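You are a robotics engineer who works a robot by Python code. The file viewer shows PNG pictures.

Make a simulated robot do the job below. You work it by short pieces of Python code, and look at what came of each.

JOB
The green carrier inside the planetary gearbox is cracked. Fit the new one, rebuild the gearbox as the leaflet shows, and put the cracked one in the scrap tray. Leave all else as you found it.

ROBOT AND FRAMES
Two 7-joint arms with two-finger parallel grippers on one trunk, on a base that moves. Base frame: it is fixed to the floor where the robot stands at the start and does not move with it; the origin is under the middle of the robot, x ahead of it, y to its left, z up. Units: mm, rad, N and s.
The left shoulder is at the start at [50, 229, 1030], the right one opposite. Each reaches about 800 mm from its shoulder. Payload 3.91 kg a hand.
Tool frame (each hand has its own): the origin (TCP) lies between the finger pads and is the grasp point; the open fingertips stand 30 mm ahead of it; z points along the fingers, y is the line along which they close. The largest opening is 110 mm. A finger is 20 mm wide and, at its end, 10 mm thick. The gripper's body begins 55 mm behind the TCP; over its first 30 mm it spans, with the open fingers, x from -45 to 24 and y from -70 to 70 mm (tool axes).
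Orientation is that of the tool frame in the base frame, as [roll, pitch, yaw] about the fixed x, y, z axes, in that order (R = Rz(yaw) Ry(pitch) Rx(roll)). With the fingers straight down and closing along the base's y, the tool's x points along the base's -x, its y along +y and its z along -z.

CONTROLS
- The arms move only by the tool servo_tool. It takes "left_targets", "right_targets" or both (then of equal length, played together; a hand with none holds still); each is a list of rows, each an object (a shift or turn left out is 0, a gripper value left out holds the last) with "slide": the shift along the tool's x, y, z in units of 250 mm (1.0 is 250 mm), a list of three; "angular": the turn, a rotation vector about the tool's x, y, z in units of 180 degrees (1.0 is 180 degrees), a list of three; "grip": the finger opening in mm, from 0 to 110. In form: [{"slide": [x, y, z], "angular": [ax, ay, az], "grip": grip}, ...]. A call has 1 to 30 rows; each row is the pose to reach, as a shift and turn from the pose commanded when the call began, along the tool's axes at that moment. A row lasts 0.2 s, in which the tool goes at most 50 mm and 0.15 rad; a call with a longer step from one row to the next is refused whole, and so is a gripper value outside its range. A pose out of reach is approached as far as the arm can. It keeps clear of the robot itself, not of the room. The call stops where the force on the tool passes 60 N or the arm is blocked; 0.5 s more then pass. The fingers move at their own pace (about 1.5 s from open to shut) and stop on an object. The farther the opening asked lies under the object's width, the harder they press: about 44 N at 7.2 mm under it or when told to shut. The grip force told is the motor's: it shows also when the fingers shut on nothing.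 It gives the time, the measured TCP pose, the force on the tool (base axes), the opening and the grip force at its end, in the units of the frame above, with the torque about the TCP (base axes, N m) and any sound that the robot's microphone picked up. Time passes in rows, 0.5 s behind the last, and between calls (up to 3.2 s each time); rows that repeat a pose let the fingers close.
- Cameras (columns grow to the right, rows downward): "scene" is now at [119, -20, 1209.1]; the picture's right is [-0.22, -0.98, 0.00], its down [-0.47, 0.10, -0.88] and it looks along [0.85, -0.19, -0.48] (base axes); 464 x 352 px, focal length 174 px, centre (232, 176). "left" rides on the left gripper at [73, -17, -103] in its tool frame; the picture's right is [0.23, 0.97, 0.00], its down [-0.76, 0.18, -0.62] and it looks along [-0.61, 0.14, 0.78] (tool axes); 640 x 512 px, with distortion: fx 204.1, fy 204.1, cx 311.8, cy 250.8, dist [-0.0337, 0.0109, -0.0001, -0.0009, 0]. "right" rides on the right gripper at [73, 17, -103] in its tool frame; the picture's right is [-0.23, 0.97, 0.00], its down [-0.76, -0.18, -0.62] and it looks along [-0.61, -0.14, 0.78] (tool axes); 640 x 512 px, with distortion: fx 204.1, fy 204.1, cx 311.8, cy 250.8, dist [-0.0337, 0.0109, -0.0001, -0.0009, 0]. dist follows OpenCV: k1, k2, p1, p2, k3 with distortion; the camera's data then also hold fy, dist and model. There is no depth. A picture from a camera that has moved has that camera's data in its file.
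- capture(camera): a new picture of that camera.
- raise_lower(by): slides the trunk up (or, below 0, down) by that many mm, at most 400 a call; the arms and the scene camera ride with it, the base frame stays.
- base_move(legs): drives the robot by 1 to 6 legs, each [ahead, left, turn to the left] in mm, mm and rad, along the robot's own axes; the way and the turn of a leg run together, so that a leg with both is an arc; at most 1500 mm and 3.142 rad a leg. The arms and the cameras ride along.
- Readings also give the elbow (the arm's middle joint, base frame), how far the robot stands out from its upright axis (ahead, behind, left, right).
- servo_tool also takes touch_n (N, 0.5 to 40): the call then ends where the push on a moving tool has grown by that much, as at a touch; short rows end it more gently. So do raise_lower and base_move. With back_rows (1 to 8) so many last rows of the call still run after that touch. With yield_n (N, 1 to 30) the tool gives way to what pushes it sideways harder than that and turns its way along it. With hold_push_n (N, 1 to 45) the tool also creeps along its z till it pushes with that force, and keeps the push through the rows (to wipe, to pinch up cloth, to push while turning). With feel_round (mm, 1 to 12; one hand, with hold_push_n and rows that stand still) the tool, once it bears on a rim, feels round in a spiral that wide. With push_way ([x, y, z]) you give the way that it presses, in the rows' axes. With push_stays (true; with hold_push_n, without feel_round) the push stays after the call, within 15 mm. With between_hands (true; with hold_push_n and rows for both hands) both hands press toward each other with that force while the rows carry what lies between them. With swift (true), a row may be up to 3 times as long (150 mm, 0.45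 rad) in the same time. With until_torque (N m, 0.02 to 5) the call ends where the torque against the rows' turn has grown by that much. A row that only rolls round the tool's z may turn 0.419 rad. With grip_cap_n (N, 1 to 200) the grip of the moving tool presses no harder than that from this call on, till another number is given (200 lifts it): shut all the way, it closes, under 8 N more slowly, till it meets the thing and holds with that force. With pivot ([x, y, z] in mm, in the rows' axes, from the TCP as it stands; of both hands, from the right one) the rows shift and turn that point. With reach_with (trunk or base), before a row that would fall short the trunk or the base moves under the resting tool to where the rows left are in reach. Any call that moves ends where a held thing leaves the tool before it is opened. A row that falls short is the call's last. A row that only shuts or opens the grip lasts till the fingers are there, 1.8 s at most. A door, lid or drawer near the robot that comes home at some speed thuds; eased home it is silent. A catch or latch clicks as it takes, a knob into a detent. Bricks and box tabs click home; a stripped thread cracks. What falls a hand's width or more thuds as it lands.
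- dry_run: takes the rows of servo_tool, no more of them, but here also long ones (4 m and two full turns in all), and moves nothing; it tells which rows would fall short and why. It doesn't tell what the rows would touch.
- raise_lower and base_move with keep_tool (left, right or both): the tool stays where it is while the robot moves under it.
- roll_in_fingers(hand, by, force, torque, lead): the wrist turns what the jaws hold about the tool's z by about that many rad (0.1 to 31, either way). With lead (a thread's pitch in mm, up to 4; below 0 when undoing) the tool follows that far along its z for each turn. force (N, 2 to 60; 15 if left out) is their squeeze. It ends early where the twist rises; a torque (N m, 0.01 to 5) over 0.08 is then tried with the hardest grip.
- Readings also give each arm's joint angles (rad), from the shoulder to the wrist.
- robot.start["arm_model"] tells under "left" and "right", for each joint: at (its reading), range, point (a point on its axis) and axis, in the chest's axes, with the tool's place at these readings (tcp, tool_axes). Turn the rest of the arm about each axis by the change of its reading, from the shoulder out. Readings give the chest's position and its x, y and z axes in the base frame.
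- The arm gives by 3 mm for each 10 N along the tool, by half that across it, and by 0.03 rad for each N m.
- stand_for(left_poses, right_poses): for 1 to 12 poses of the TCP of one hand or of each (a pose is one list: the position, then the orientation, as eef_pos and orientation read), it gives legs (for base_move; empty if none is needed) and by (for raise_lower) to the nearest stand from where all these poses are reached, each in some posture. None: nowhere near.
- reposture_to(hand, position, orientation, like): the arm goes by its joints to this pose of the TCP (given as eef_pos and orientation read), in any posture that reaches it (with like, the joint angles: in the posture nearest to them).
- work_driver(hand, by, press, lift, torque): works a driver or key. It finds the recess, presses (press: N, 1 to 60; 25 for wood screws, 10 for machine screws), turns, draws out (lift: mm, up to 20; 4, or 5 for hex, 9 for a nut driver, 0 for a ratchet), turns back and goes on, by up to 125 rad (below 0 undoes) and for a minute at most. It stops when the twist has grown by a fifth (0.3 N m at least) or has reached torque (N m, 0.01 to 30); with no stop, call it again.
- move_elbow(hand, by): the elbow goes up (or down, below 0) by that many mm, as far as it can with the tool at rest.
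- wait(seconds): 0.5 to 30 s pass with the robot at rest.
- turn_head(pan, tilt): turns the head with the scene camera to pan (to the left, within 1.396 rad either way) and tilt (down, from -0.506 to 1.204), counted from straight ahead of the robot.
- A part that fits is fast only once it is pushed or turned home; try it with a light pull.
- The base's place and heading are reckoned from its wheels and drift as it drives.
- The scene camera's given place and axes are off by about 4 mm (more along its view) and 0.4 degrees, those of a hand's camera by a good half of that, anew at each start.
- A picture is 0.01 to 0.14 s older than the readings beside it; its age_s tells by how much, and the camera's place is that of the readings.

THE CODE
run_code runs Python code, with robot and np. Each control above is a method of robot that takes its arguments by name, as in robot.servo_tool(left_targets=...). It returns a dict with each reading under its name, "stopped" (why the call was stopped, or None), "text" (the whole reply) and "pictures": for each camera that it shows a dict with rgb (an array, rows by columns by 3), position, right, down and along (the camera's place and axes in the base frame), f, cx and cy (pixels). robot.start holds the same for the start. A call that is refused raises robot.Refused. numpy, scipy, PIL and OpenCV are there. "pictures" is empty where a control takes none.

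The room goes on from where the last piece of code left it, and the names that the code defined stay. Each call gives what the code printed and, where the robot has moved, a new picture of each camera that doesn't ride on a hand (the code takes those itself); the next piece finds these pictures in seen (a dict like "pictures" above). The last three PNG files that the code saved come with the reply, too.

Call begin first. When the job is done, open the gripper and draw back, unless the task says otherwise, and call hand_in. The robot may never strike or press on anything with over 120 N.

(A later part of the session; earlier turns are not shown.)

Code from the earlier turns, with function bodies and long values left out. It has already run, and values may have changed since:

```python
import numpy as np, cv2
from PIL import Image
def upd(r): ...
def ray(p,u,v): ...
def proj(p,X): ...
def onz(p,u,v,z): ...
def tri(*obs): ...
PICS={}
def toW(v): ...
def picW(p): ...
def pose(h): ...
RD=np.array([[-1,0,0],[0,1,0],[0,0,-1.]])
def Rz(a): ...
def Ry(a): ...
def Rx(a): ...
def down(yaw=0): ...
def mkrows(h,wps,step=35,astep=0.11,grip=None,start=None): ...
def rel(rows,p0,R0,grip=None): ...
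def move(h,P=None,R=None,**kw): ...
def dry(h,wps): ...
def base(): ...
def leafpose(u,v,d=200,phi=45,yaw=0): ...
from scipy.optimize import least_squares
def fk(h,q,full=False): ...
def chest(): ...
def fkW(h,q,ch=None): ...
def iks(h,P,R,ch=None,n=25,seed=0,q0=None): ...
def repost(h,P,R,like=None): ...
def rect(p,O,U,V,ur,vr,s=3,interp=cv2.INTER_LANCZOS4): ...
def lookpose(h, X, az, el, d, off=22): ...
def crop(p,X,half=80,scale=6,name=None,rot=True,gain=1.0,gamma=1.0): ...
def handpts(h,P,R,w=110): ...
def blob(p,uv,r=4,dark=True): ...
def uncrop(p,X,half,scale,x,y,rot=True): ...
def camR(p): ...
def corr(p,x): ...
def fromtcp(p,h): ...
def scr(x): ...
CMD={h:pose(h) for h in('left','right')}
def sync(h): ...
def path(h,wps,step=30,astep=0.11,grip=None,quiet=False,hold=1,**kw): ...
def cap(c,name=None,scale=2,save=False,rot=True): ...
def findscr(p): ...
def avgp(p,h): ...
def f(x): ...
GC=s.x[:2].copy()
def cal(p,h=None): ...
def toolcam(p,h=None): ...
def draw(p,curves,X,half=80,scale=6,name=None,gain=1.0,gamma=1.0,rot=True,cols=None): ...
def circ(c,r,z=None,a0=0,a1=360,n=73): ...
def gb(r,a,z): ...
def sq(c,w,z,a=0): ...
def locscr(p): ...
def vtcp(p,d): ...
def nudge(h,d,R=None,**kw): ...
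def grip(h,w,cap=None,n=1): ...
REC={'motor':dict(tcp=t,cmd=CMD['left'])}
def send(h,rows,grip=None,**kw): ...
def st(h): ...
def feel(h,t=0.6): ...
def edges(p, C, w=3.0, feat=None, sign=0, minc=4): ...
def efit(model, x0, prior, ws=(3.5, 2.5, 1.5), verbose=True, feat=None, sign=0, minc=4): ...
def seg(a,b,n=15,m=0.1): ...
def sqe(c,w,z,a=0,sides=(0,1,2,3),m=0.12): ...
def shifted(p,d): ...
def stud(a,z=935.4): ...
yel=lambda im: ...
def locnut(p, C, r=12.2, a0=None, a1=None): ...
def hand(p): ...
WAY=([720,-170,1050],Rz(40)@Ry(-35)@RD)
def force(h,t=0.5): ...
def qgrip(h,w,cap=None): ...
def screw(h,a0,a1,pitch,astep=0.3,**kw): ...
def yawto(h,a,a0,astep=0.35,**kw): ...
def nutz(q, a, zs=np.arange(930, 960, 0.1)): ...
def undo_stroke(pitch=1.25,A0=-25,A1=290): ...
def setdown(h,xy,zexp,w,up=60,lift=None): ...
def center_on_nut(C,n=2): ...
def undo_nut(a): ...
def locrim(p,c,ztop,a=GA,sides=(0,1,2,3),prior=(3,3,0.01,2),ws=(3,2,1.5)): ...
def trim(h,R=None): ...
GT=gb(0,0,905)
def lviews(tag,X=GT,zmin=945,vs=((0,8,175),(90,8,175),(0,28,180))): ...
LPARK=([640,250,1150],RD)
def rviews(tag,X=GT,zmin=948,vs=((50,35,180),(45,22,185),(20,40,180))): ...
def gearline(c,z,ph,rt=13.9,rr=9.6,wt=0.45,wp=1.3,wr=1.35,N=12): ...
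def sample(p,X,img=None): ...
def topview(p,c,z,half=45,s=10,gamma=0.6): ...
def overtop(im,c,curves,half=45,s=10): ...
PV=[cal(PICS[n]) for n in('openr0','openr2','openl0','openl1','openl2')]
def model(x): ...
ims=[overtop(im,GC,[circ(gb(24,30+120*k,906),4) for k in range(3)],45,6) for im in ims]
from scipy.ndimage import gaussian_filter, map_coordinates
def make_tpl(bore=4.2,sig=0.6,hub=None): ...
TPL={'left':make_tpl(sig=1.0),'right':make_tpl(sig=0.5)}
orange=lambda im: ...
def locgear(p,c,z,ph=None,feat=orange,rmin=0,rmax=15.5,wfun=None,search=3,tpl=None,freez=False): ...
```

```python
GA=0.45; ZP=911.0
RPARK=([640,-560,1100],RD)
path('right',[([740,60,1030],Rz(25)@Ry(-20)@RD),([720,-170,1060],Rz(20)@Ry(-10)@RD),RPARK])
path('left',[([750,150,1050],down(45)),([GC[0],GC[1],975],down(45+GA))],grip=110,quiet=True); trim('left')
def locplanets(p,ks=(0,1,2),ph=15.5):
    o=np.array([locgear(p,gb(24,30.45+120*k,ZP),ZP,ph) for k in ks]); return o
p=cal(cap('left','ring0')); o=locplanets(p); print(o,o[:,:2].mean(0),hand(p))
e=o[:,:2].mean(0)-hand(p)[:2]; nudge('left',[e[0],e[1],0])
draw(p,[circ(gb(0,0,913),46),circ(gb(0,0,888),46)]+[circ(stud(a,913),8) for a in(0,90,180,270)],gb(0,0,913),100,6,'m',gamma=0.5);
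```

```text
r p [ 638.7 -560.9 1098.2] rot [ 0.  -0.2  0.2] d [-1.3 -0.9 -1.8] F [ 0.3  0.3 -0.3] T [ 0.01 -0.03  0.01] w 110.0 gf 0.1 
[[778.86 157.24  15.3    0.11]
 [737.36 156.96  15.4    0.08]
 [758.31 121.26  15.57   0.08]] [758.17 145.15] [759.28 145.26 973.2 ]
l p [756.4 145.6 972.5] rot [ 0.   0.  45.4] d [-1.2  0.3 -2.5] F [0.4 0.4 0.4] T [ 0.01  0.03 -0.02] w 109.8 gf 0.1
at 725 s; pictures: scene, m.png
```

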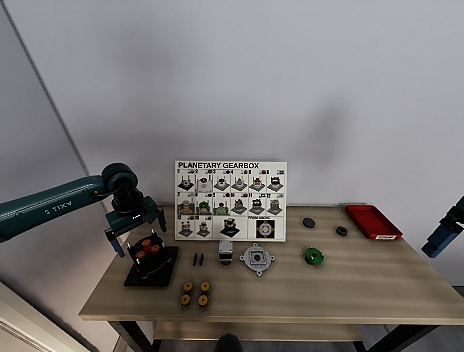

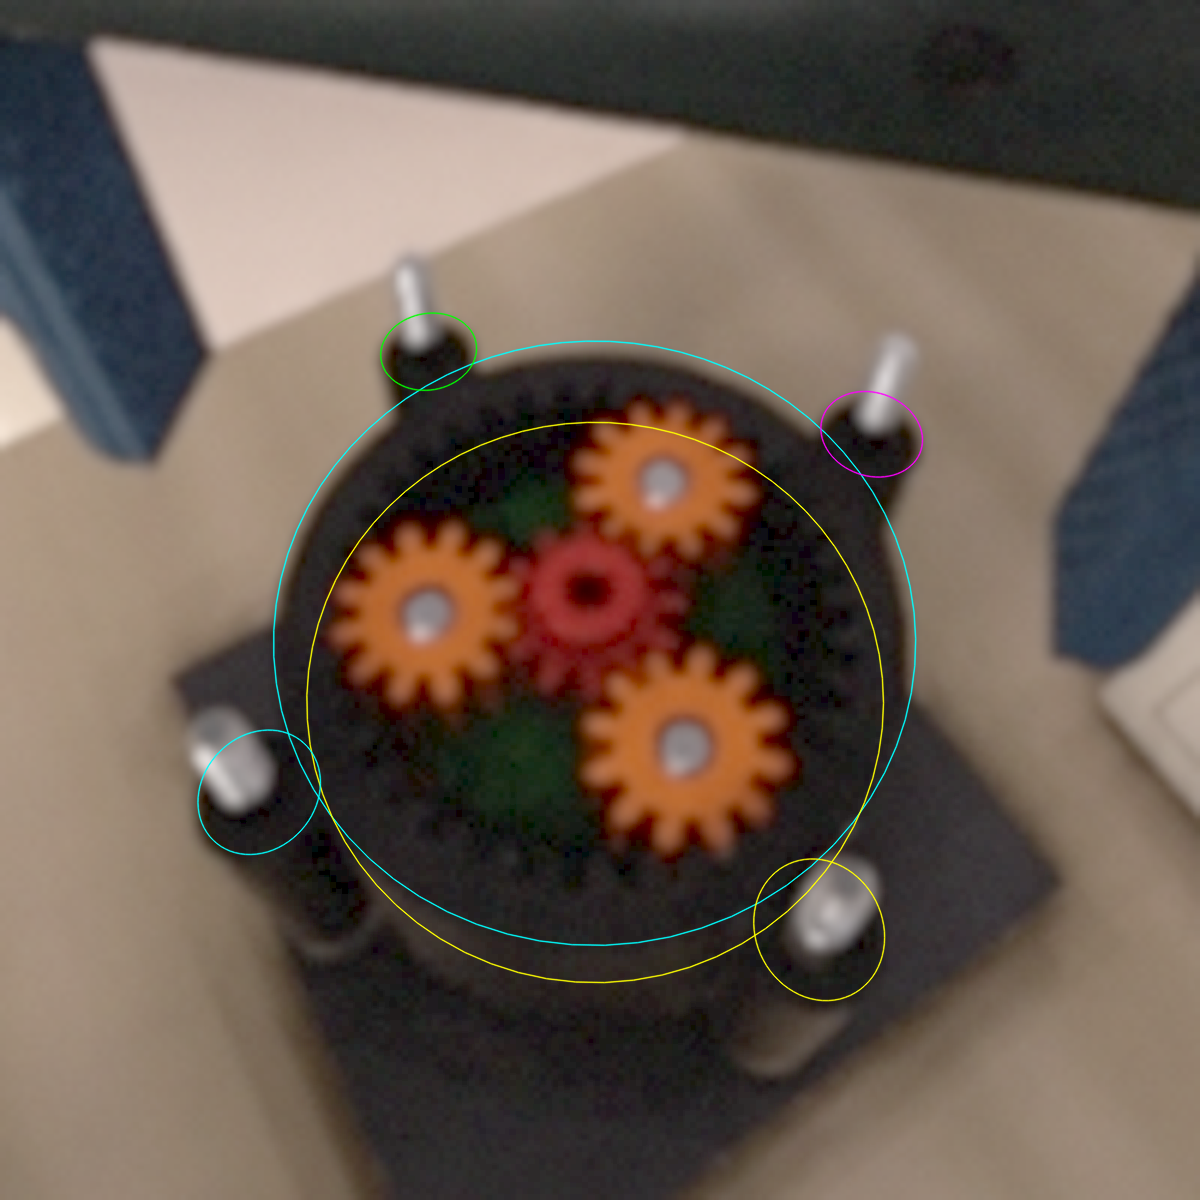

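```python
r=nudge('left',[0,0,-48],step=4,touch_n=6); assert not r['stopped']
p=cal(cap('left','t')); o=locplanets(p); e=o[:,:2].mean(0)-hand(p)[:2]; print(o,e,hand(p))
nudge('left',[e[0],e[1],0],quiet=True)
grip('left',0,cap=35); print(force('left'))
p=cal(cap('left','ring_grasp')); o=locplanets(p); print(o,o[:,:2].mean(0)-hand(p)[:2],hand(p))
REC['ring']=dict(cmd=CMD['left'])
nudge('left',[0,0,4],step=1,touch_n=15)
nudge('left',[0,0,5],step=1,touch_n=15)
p=cal(cap('left','t')); o=locplanets(p); print(o,hand(p)); crop(p,gb(0,0,913),120,5,'m',gamma=0.5);
```

```text
l p [757.2 145.8 926.2] rot [ 0.   0.  45.4] d [-0.4  0.5 -0.8] F [-0.  -0.4 -0.7] T [0.   0.   0.03] w 109.8 gf 0.1 
[[779.27 157.19  15.31   0.12]
 [737.63 156.88  15.3    0.08]
 [758.65 121.09  15.45   0.08]] [ 0.74 -0.56] [757.77 145.62 926.1 ]
l p [758.6 144.5 926.2] rot [ 0.1  0.1 45.5] d [ 0.2 -0.3 -0.8] F [ 0.3  0.3 -1. ] T [ 0.03 -0.02  0.  ] w 90.0 gf 33.0 
[ 0.46 -0.03  0.09]
[[779.13 157.59  15.31   0.13]
 [737.55 157.23  15.38   0.08]
 [758.6  121.47  15.57   0.07]] [-0.28  0.58] [758.71 144.85 926.72]
l p [759.1 144.6 930.4] rot [ 0.1  0.1 45.5] d [ 0.8 -0.1 -0.6] F [-1.   0.6 -1.3] T [0.01 0.01 0.01] w 90.0 gf 32.7 
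l p [758.8 143.9 936. ] rot [ 0.1  0.1 45.5] d [ 0.5 -0.9  0. ] F [-0.4 -0.6 -1.1] T [0.02 0.01 0.04] w 90.0 gf 32.7 
[[779.41 157.63  15.43   0.17]
 [737.23 157.18  15.34   0.14]
 [758.51 120.9   15.34   0.12]] [758.78 144.16 936.17]
at 732 s; pictures: scene, m.png
```

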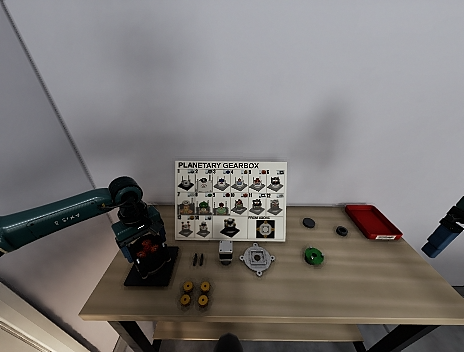

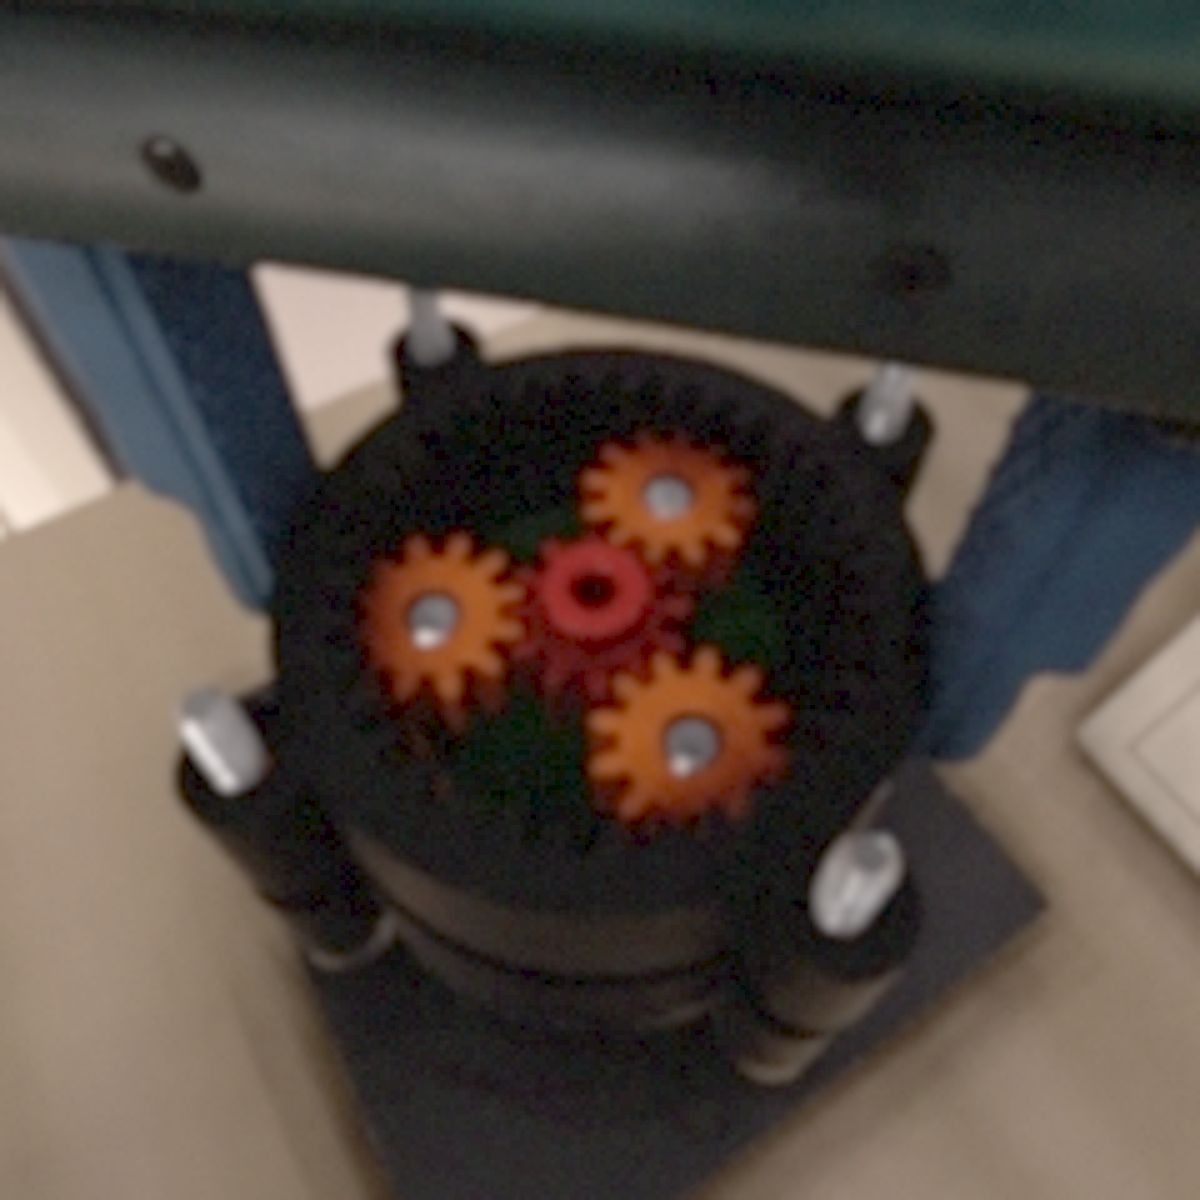

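```python
for k,dz in enumerate((12,15,18)):
    r=nudge('left',[0,0,dz],step=1.5,touch_n=8); assert not r['stopped']
    p=cal(cap('left','ring_up%d'%k))
crop(p,gb(0,0,950),130,4,'m',gamma=0.5)
nudge('left',[0,0,35],step=10)
RP=(690,-290)
REC['ring']['park']=setdown('left',RP,927-888+820,110,up=45)
p=cal(cap('left','ring_park')); crop(p,[*RP,840],90,5,'m2',gamma=0.6);
```

```text
l p [759.4 144.1 946.2] rot [ 0.1 -0.1 45.5] d [ 1.1 -0.6 -1.8] F [-1.5  2.2 -1.1] T [ 0.09 -0.    0.  ] w 90.0 gf 33.3 
l p [759.5 145.7 961.8] rot [ 0.1  0.1 45.4] d [ 1.2  0.9 -1.2] F [-0.3  0.1 -0.9] T [0.03 0.03 0.03] w 90.0 gf 33.4 
l p [758.3 146.  981.5] rot [ 0.   0.1 45.5] d [-0.1  1.3  0.5] F [-1.  -0.  -1.3] T [ 0.   -0.02  0.  ] w 90.0 gf 33.7 
l p [ 758.1  144.1 1015. ] rot [ 0.1 -0.1 45.4] d [-0.3 -0.7 -1. ] F [ 0.4  0.5 -1. ] T [ 0.02 -0.03 -0.01] w 90.0 gf 33.2 
l p [ 689.7 -290.2  859.5] rot [ 0.   0.2 45.4] d [-0.3 -0.2  0. ] F [ 0.1 -0.9  0.1] T [ 0.05  0.03 -0.02] w 90.0 gf 33.3 ['stopped in row 13 (left hand) TOUCH']
at 753 s; pictures: scene, m.png, m2.png
```

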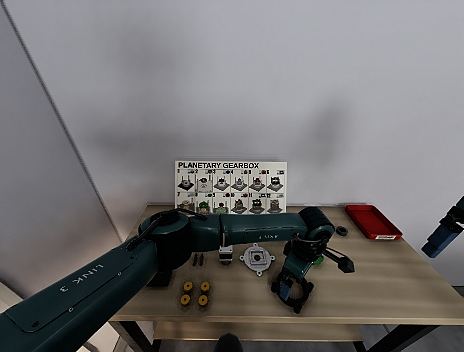

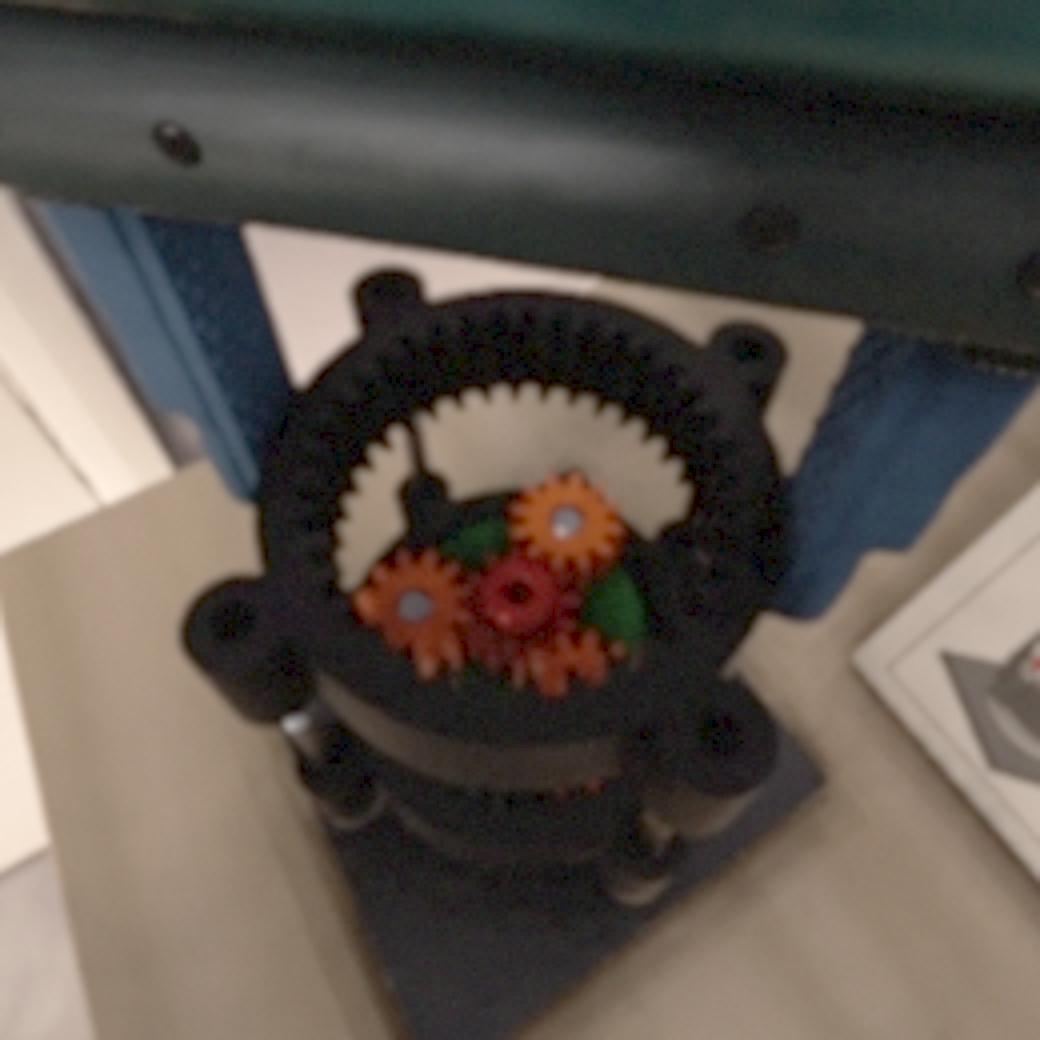

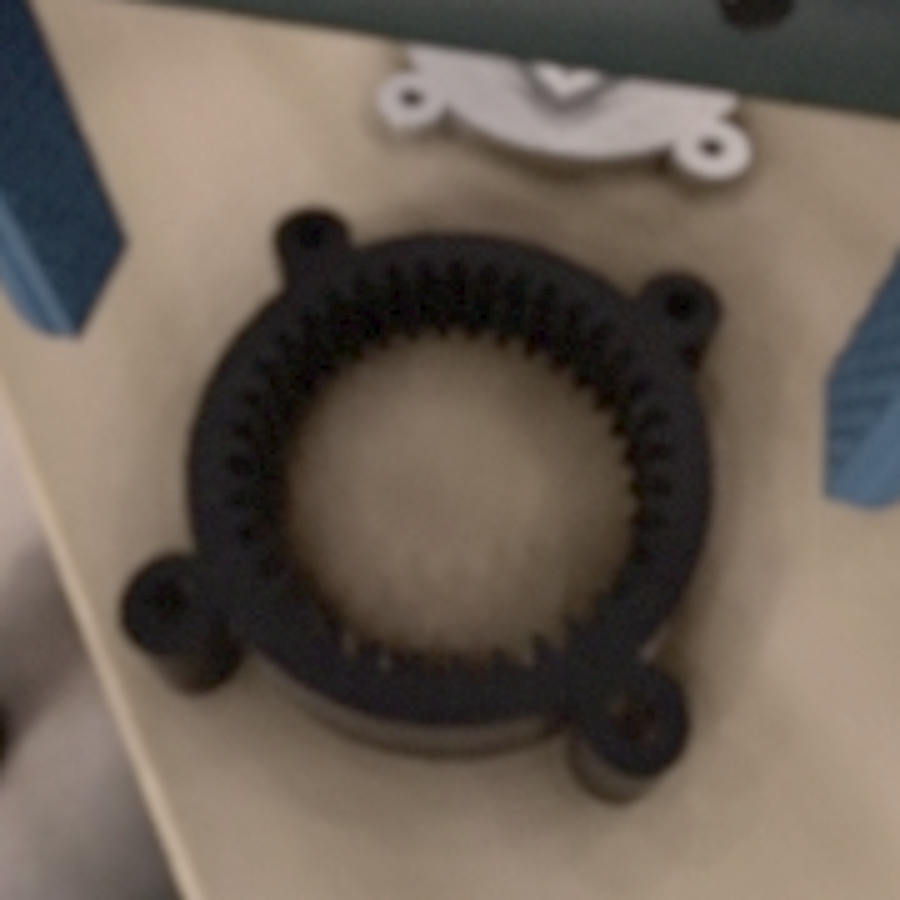

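```python
path('left',[([*CMD['left'][0][:2],1020],None),([700,100,1060],RD),LPARK],quiet=True)
SIDE=lookpose('right',gb(0,0,900),62,74,225,off=14); print(SIDE[0],handpts('right',*SIDE).round()[[0,3,4,7,14,15]])
path('right',[([700,-350,1080],RD),WAY,SIDE])
q=cal(cap('right','side0')); crop(q,gb(0,0,900),75,8,'m',gamma=0.5)
path('right',[([740,60,1020],Rz(45)@Ry(-25)@RD)],quiet=True)
ims=rviews('noring',vs=((48,36,180),)); Image.fromarray(ims[0]).save('m2.png')
print(locplanets(cal(PICS['noringr0'])))
```

```text
[731.2   57.45 973.74] [[803.  54. 967.]
 [688. 115. 967.]
 [798.  45. 950.]
 [684. 106. 950.]
 [651. -57. 939.]
 [664. -33. 951.]]
r p [730.2  55.4 973.8] rot [ -0.1 -60.3  62. ] d [-1.  -2.1  0.1] F [-0.2 -0.4 -0.2] T [-0.01  0.01  0.03] w 110.0 gf 0.1 
r p [772.8 133.9 985. ] rot [ -0.1 -24.2  48.2] d [-0.4 -2.2 -1.2] F [ 0.4  0.3 -0.5] T [0.01 0.02 0.  ] w 110.0 gf 0.1 
[[780.81 158.82  15.53   0.28]
 [738.59 158.26  15.61   0.19]
 [759.88 122.24  15.56   0.16]]
at 767 s; pictures: scene, m.png, m2.png
```

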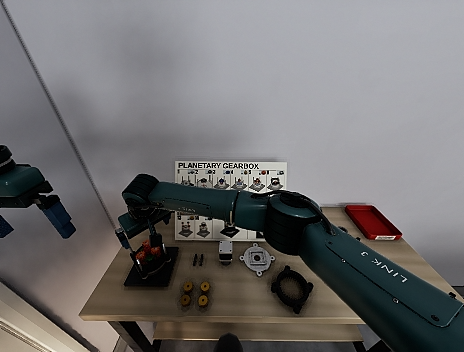

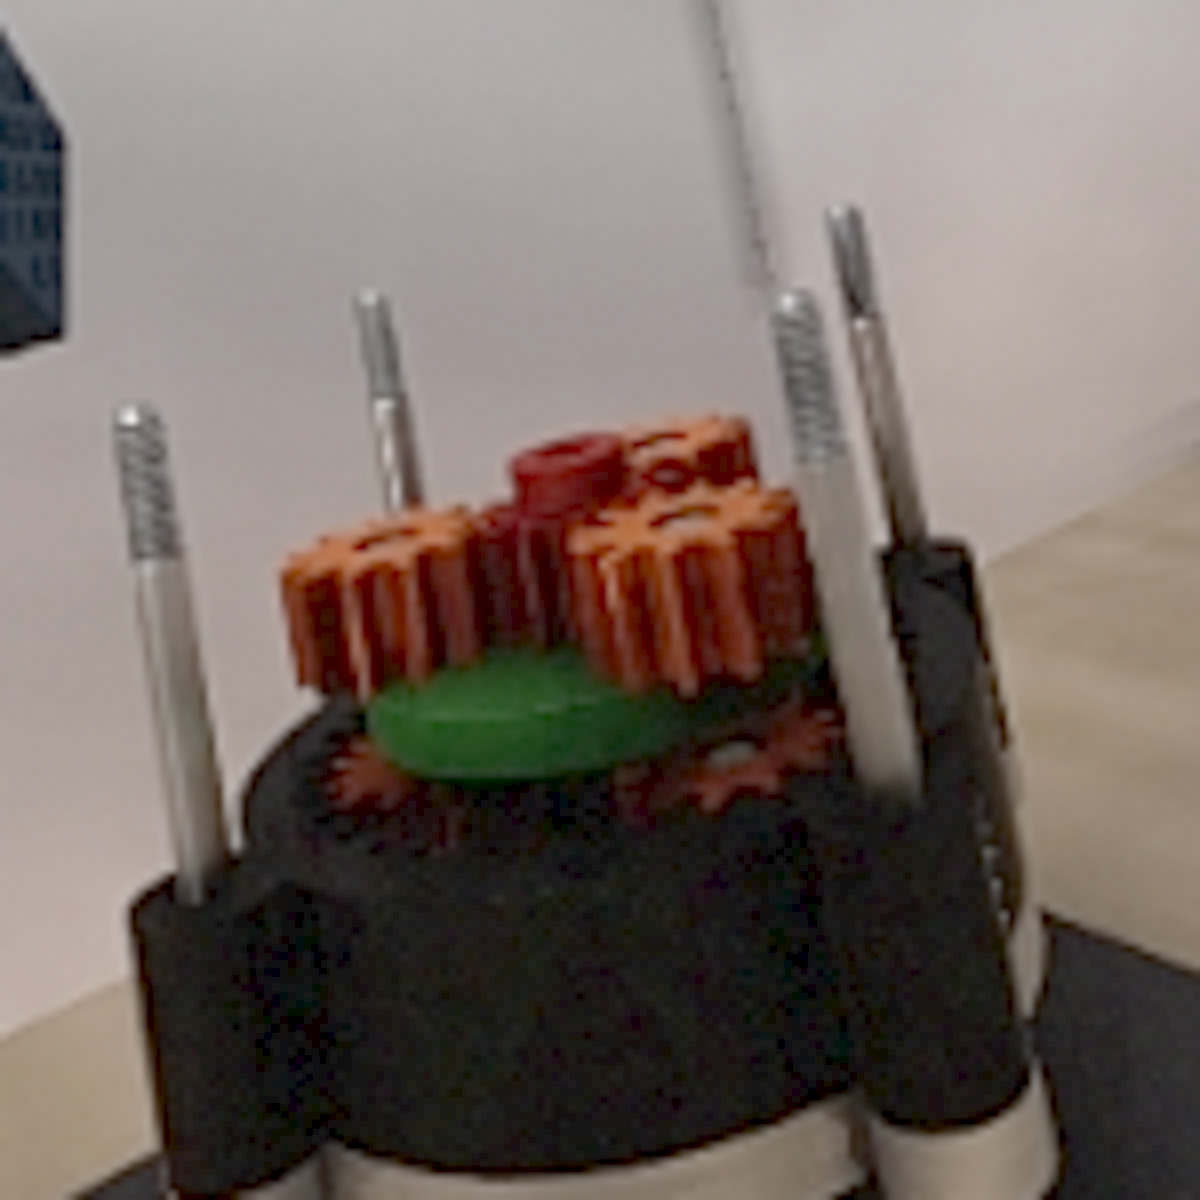

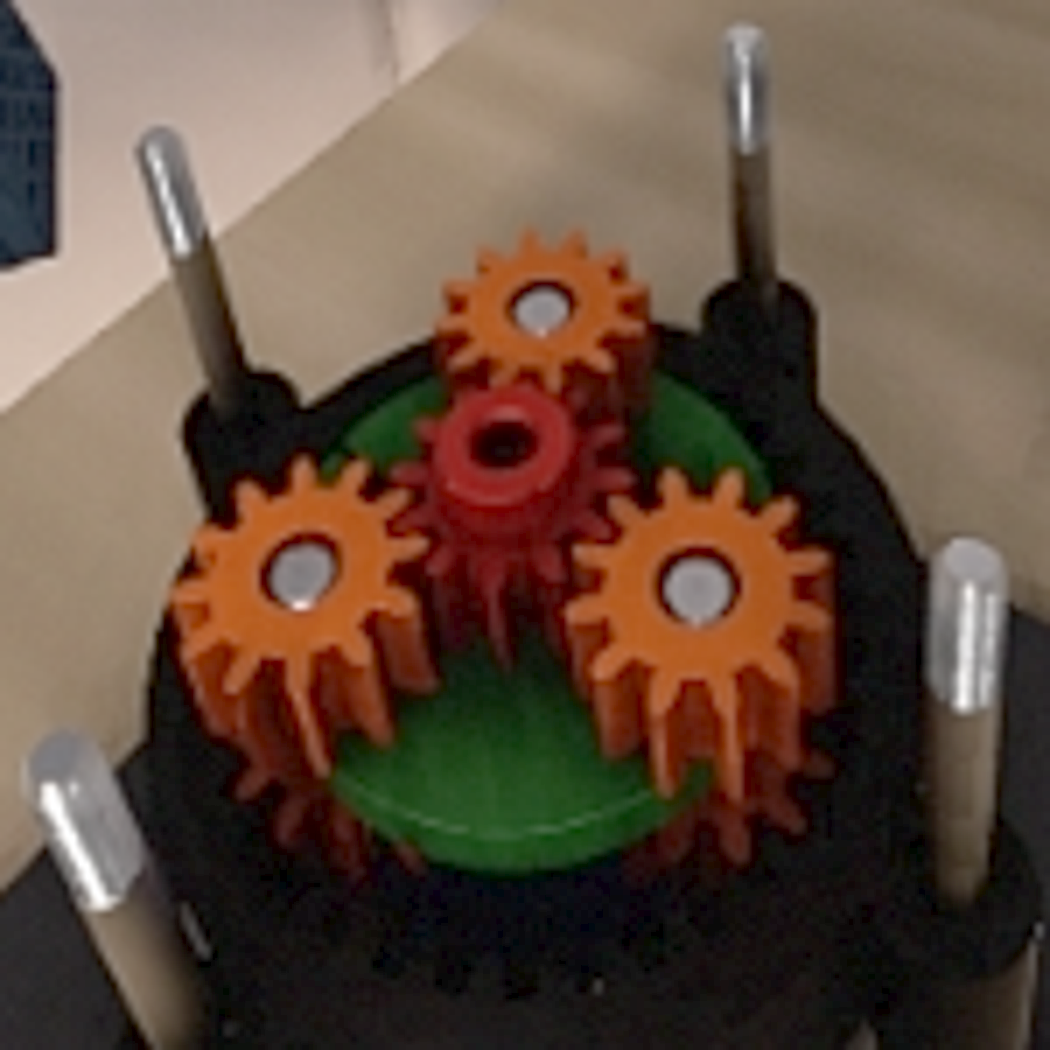

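```python
path('right',[([740,60,1030],Rz(35)@Ry(-22)@RD),([720,-170,1060],Rz(20)@Ry(-10)@RD),RPARK],quiet=True)
PY={0:30.45,1:-29.55,2:90.45}   # hand yaw for each planet
PP={0:(697,-145),1:(697,-90),2:(655,-90),'sun':(655,-145)}
def pin(k,z=ZP): return gb(24,30.45+120*k,z)
def take_planet(k):
    C=pin(k)
    path('left',[([*CMD['left'][0][:2],max(1000,CMD['left'][0][2])],None),([C[0],C[1],1000],down(PY[k]))],grip=35,quiet=True)
    move('left',[C[0],C[1],972],step=8,quiet=True); trim('left')
    for dz in(-25,None):
        p=cal(cap('left','t')); g=locgear(p,C,ZP,15.5); e=g[:2]-hand(p)[:2]; print(g,e,hand(p))
        assert np.linalg.norm(e)<4
        nudge('left',[e[0],e[1],0],quiet=True)
        r=nudge('left',[0,0,dz if dz else 929.5-hand(p)[2]],step=3,touch_n=4); assert not r['stopped']
    grip('left',0,cap=15)
    p=cal(cap('left','pl%d_grasp'%k)); g=locgear(p,C,ZP,15.5); print(g,g[:2]-hand(p)[:2],hand(p))
    r=nudge('left',[0,0,6],step=1,touch_n=10); assert not r['stopped']
    r=nudge('left',[0,0,14],step=1.5,touch_n=8); assert not r['stopped']
    p=cal(cap('left','pl%d_up'%k)); crop(p,C+[0,0,15],80,6,'m',gamma=0.6)
path('left',[([750,150,1050],down(30))],quiet=True)
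take_planet(0)
```

```text
[779.71 158.02  15.38   0.1 ] [-1.   -0.93] [780.71 158.95 969.45]
l p [778.3 156.8 944.7] rot [-0.2  0.1 30. ] d [-0.1  0.2 -2.3] F [ 0.8 -0.4 -0.6] T [-0.01 -0.02 -0.02] w 35.1 gf 0.0 
[779.33 157.31  15.51   0.22] [0.7  0.71] [778.63 156.61 944.9 ]
l p [779.5 155.9 930. ] rot [-0.2  0.1 30. ] d [ 0.4 -1.5 -1.6] F [-0.6  0.4  0.7] T [-0.01 -0.02  0.01] w 35.1 gf 0.2 
l p [779.4 155.9 929.7] rot [-0.2  0.1 30. ] d [ 0.3 -1.4 -1.9] F [ 1.5  0.2 -0.3] T [-0.01 -0.03  0.01] w 25.7 gf 12.7 
[779.8  156.59  15.59   0.43] [-0.04  0.1 ] [779.84 156.49 930.25]
l p [779.8 155.9 937. ] rot [-0.2  0.1 30. ] d [ 0.7 -1.4 -0.6] F [ 0.7 -0.4  0.1] T [ 0.04 -0.02  0.03] w 25.7 gf 12.8 
l p [779.1 157.9 949.1] rot [-0.2  0.2 30. ] d [-0.   0.5 -2.5] F [0.1 0.2 0.2] T [0.   0.05 0.01] w 25.7 gf 13.2
at 790 s; pictures: scene, m.png
```

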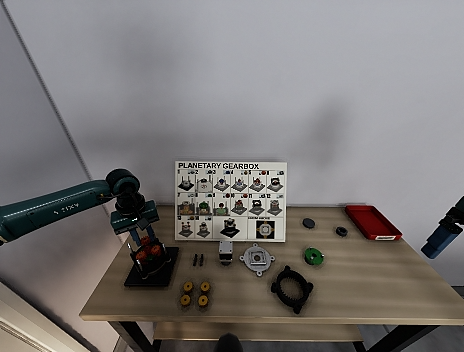

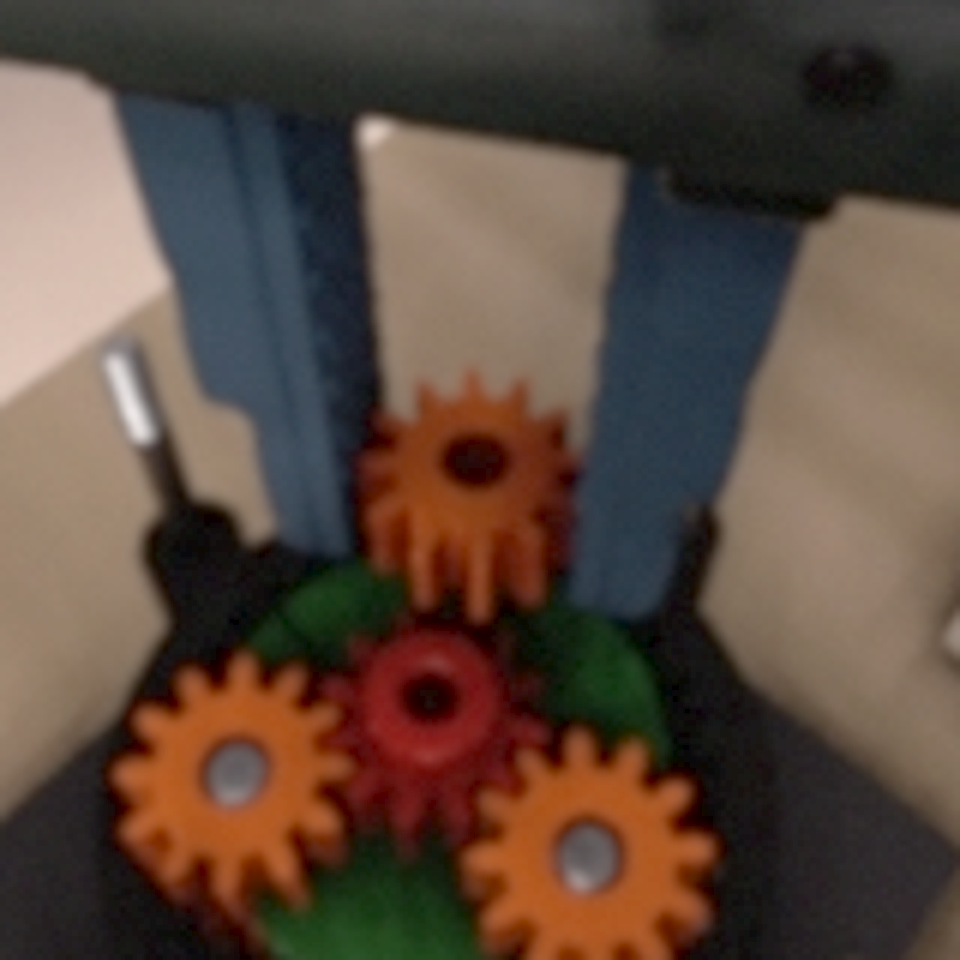

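```python
def park_small(key,zexp,w):
    move('left',[*CMD['left'][0][:2],1005],step=12,quiet=True); move('left',None,RD,quiet=True)
    REC[('p',key)]=setdown('left',PP[key],zexp,w,up=30)
    p=cal(cap('left','park_%s'%key)); return p
p=park_small(0,854,36); print(locgear(p,PP[0],835))
take_planet(1); p=park_small(1,854,36); print(locgear(p,PP[1],835))
crop(p,[*PP[1],830],90,5,'m2',gamma=0.7);
```

```text
l p [ 696.1 -144.8  851.5] rot [-0.3  0.2 -0.4] d [-0.9  0.2  0. ] F [-0.2 -0.8  0.9] T [-0.02 -0.    0.  ] w 25.7 gf 13.0 ['stopped in row 16 (left hand) TOUCH']
[ 694.83 -145.39   14.78    0.16]
[737.22 156.95  15.06   0.13] [-0.95 -0.47] [738.17 157.42 968.14]
l p [737.7 157.3 944.1] rot [  0.   -0.2 -29.7] d [ 0.8  0.6 -2.9] F [-0.9  0.6  0.3] T [ 0.01 -0.    0.  ] w 35.7 gf 0.1 
[737.53 156.85  15.64   0.26] [ 0.08 -0.01] [737.45 156.86 944.77]
l p [737.2 157.6 929.6] rot [  0.   -0.2 -29.7] d [ 0.2  0.8 -2.1] F [-0.3  1.  -0.3] T [-0.    0.03  0.  ] w 35.7 gf 0.0 
l p [737.2 157.6 929.6] rot [  0.   -0.2 -29.7] d [ 0.2  0.8 -2.1] F [1.4 0.5 0.4] T [ 0.02 -0.04 -0.03] w 25.8 gf 12.5 
[736.94 156.99  15.78   0.49] [ 0.02 -0.38] [736.92 157.37 929.17]
l p [736.7 157.1 935.1] rot [  0.   -0.2 -29.7] d [-0.2  0.3 -2.6] F [0.9 0.6 0.2] T [ 0.    0.01 -0.03] w 25.8 gf 12.0 
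l p [737.6 157.9 950.2] rot [  0.   -0.2 -29.7] d [ 0.6  1.1 -1.5] F [0.6 0.4 0.5] T [0.04 0.01 0.01] w 25.8 gf 11.4 
l p [698.  -89.7 850.7] rot [ 0.   0.1 -0.1] d [1.  0.3 0. ] F [-0.  -0.1  0.8] T [-0.01 -0.02  0.01] w 25.8 gf 12.2 ['stopped in row 13 (left hand) TOUCH']
[696.43 -89.98  15.06   0.13]
at 832 s; pictures: scene, m.png, m2.png
```

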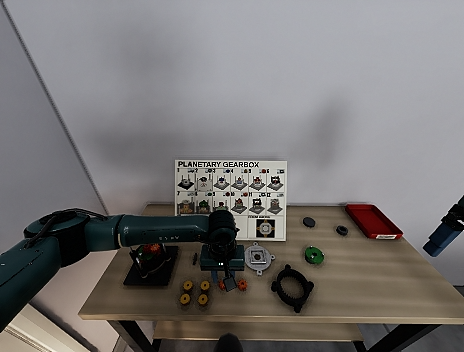

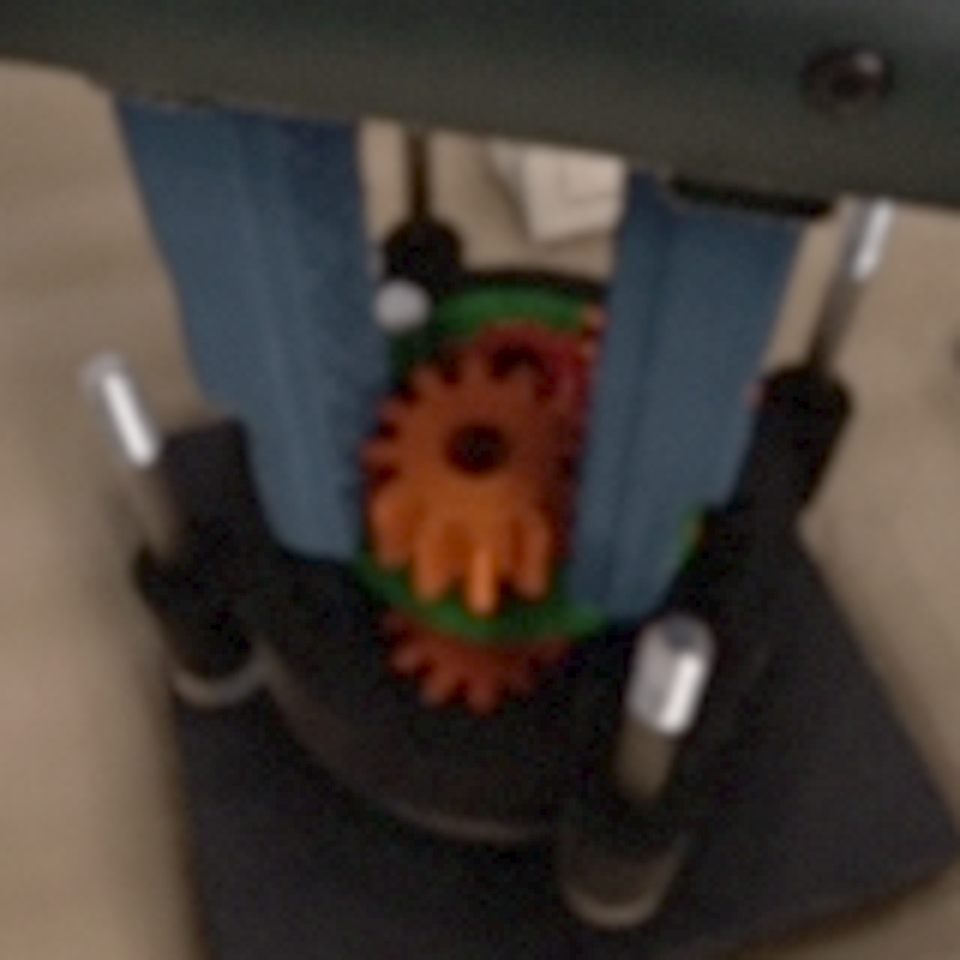

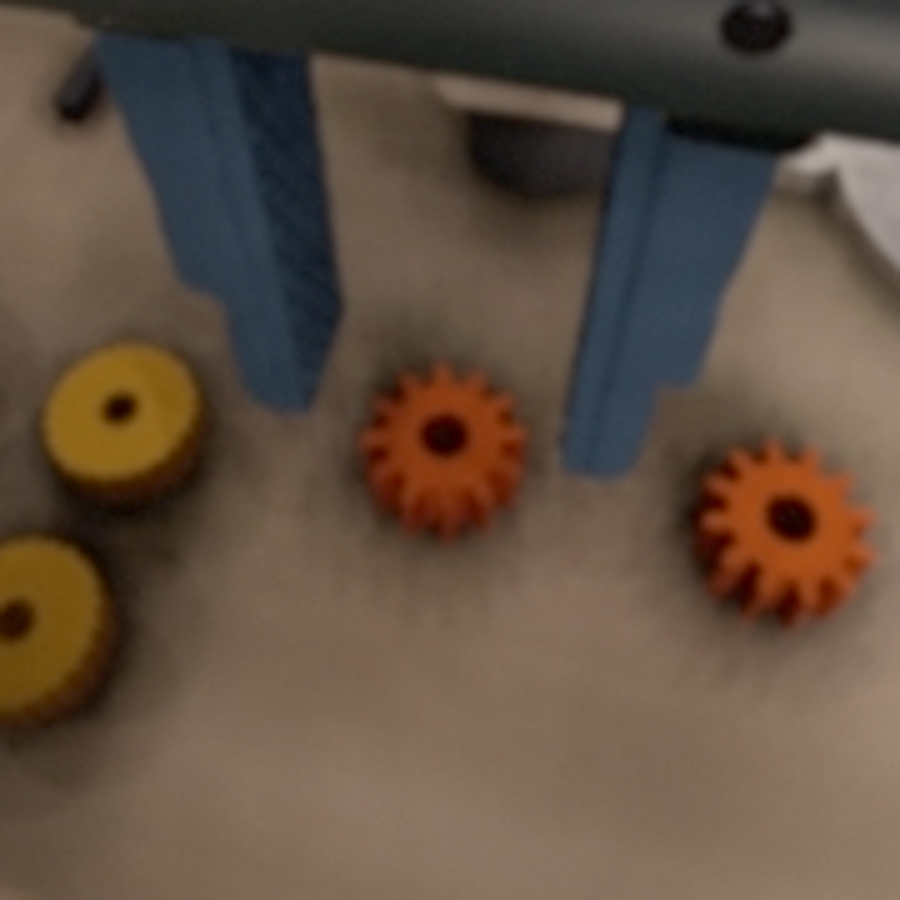

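```python
take_planet(2); p=park_small(2,852,36); print(locgear(p,PP[2],832))
path('left',[([*CMD['left'][0][:2],1000],None),([GC[0],GC[1],1000],RD)],grip=80,quiet=True)
ims=lviews('sun',X=gb(0,0,900),vs=((0,8,175),(0,30,180),(90,30,180))); Image.fromarray(np.hstack(ims)).save('m2.png')
```

```text
[758.2  120.35  15.98   0.11] [-0.76 -1.01] [758.96 121.37 971.95]
l p [759.1 120.4 947.4] rot [ 0.4 -0.1 90.5] d [ 1.  -0.   0.4] F [ 0.6  1.  -0.3] T [ 0.02  0.   -0.03] w 35.6 gf 0.1 
[758.78 120.7   15.9    0.19] [0.1  0.85] [758.68 119.85 947.68]
l p [757.8 120.5 929.1] rot [ 0.4 -0.1 90.5] d [-0.4 -0.7  0.3] F [0.6 0.3 0.7] T [0.01 0.03 0.  ] w 35.6 gf 0.7 
l p [757.7 120.7 929.1] rot [ 0.4 -0.1 90.5] d [-0.5 -0.6  0.3] F [0.3 0.4 1.1] T [-0.02  0.04  0.03] w 26.1 gf 11.8 
[757.66 121.42  15.74   0.38] [-0.35  0.25] [758.01 121.17 929.03]
l p [758.3 122.4 935.2] rot [ 0.4 -0.1 90.5] d [0.1 1.1 0.4] F [-0.4  0.  -0.2] T [-0.02  0.01  0.02] w 26.1 gf 11.4 
l p [758.1 121.8 948.9] rot [ 0.4 -0.1 90.5] d [-0.1  0.5  0.1] F [ 0.  -0.3 -1.3] T [ 0.01 -0.    0.02] w 26.1 gf 11.8 
l p [654.2 -89.7 850. ] rot [0.  0.5 0.1] d [-0.8  0.3  0. ] F [-0.1 -0.1  0.2] T [ 0.01 -0.02 -0.01] w 26.1 gf 11.9 ['stopped in row 15 (left hand) TOUCH']
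[654.75 -89.42  15.52   0.1 ]
at 874 s; pictures: scene, m.png, m2.png
```

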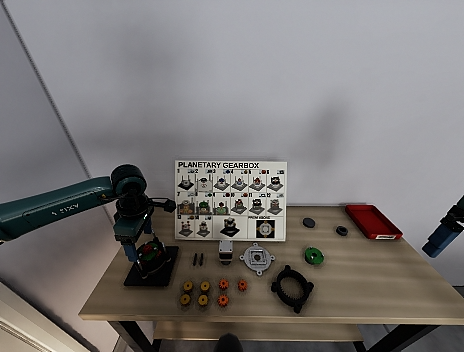

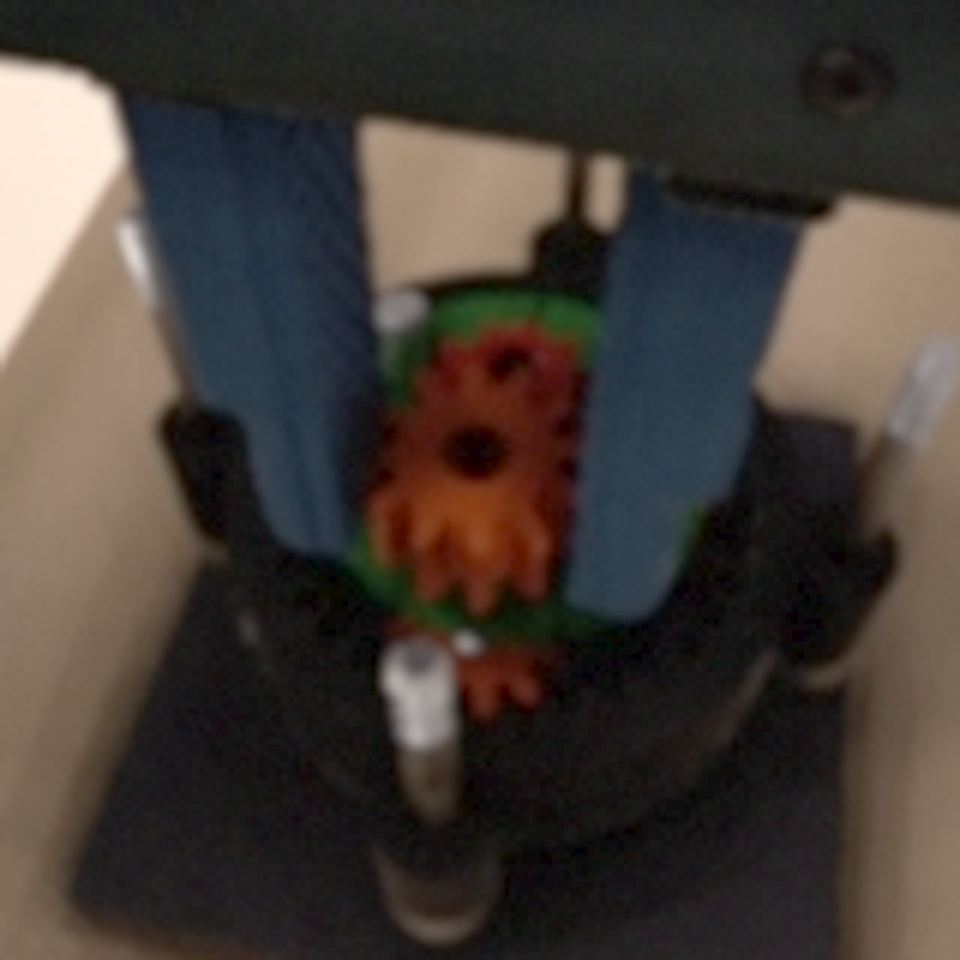

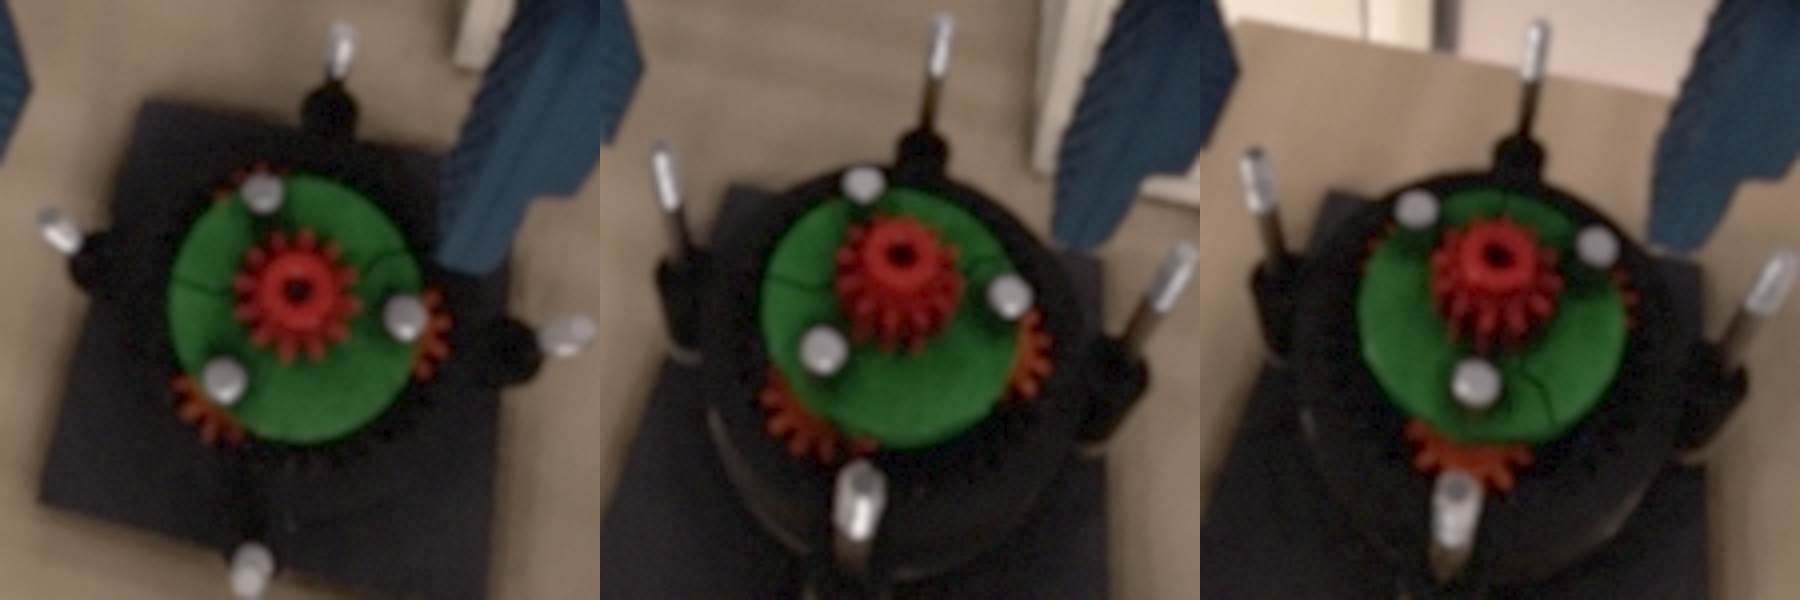

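```python
PS=[cal(PICS[n]) for n in('sunl0','sunl1','sunl2')]
green=lambda im: im[...,1]-0.5*im[...,0]-0.5*im[...,2]
def pinblob(p,X,r=4.5):
    # centroid of a bright grey pin top
    im=p['rgb'].astype(float); g=im[...,2]; u,v=proj(p,X)[0]
    sc_=np.linalg.norm(proj(p,X+np.array(p['right'])*1.0)[0]-[u,v]); rr=r*sc_+1.5
    for it in range(5):
        ui,vi=int(round(u)),int(round(v)); R_=int(rr)+2
        yy,xx=np.mgrid[vi-R_:vi+R_+1,ui-R_:ui+R_+1]; w=g[vi-R_:vi+R_+1,ui-R_:ui+R_+1]; m=np.hypot(xx-u,yy-v)<=rr
        hi=np.percentile(w[m],80); lo=np.percentile(w[m],10); wt=np.clip((w-lo)/(hi-lo)-0.35,0,0.35)*m
        u,v=(wt*xx).sum()/wt.sum(),(wt*yy).sum()/wt.sum()
    return np.array([u,v])
for p in PS:
    X=np.array([onz(p,*pinblob(p,pin(k)),911) for k in range(3)]); c=X.mean(0); d=X-c
    print(c,np.linalg.norm(d,axis=1),np.degrees(np.arctan2(d[:,1],d[:,0]))%120)
red=lambda im: im[...,0]-0.7*im[...,1]
for p in PS: print(locgear(p,GC,911,0.5,feat=red,rmin=9.0))
q=cal(PICS['side0']); q2=cal(PICS['noringr0'])
o=locplanets(q2); q2=shifted(q2,np.r_[GC-o[:,:2].mean(0),0])
cs=[circ(gb(0,0,917),8),circ(gb(0,0,911),8),circ(gb(0,0,898.5),30),circ(gb(0,0,891),30,a0=170,a1=290)]+[circ(pin(k),4) for k in range(3)]
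Image.fromarray(np.hstack([draw(q,cs,gb(0,0,905),40,10,gamma=0.6),draw(q2,cs,gb(0,0,905),50,8,gamma=0.6)])).save('m.png')
```

```text
[757.38 145.87 911.  ] [23.99 24.07 23.9 ] [29.85 30.2  30.2 ]
[758.55 145.84 911.  ] [24.01 23.98 23.97] [29.89 29.96 29.85]
[757.55 144.89 911.  ] [23.94 23.75 24.07] [30.35 29.7  29.63]
[757.7  146.12   0.34   0.09]
[759.14 145.87   0.44   0.2 ]
[757.25 145.54   0.28   0.18]
at 874 s; pictures: m.png
```

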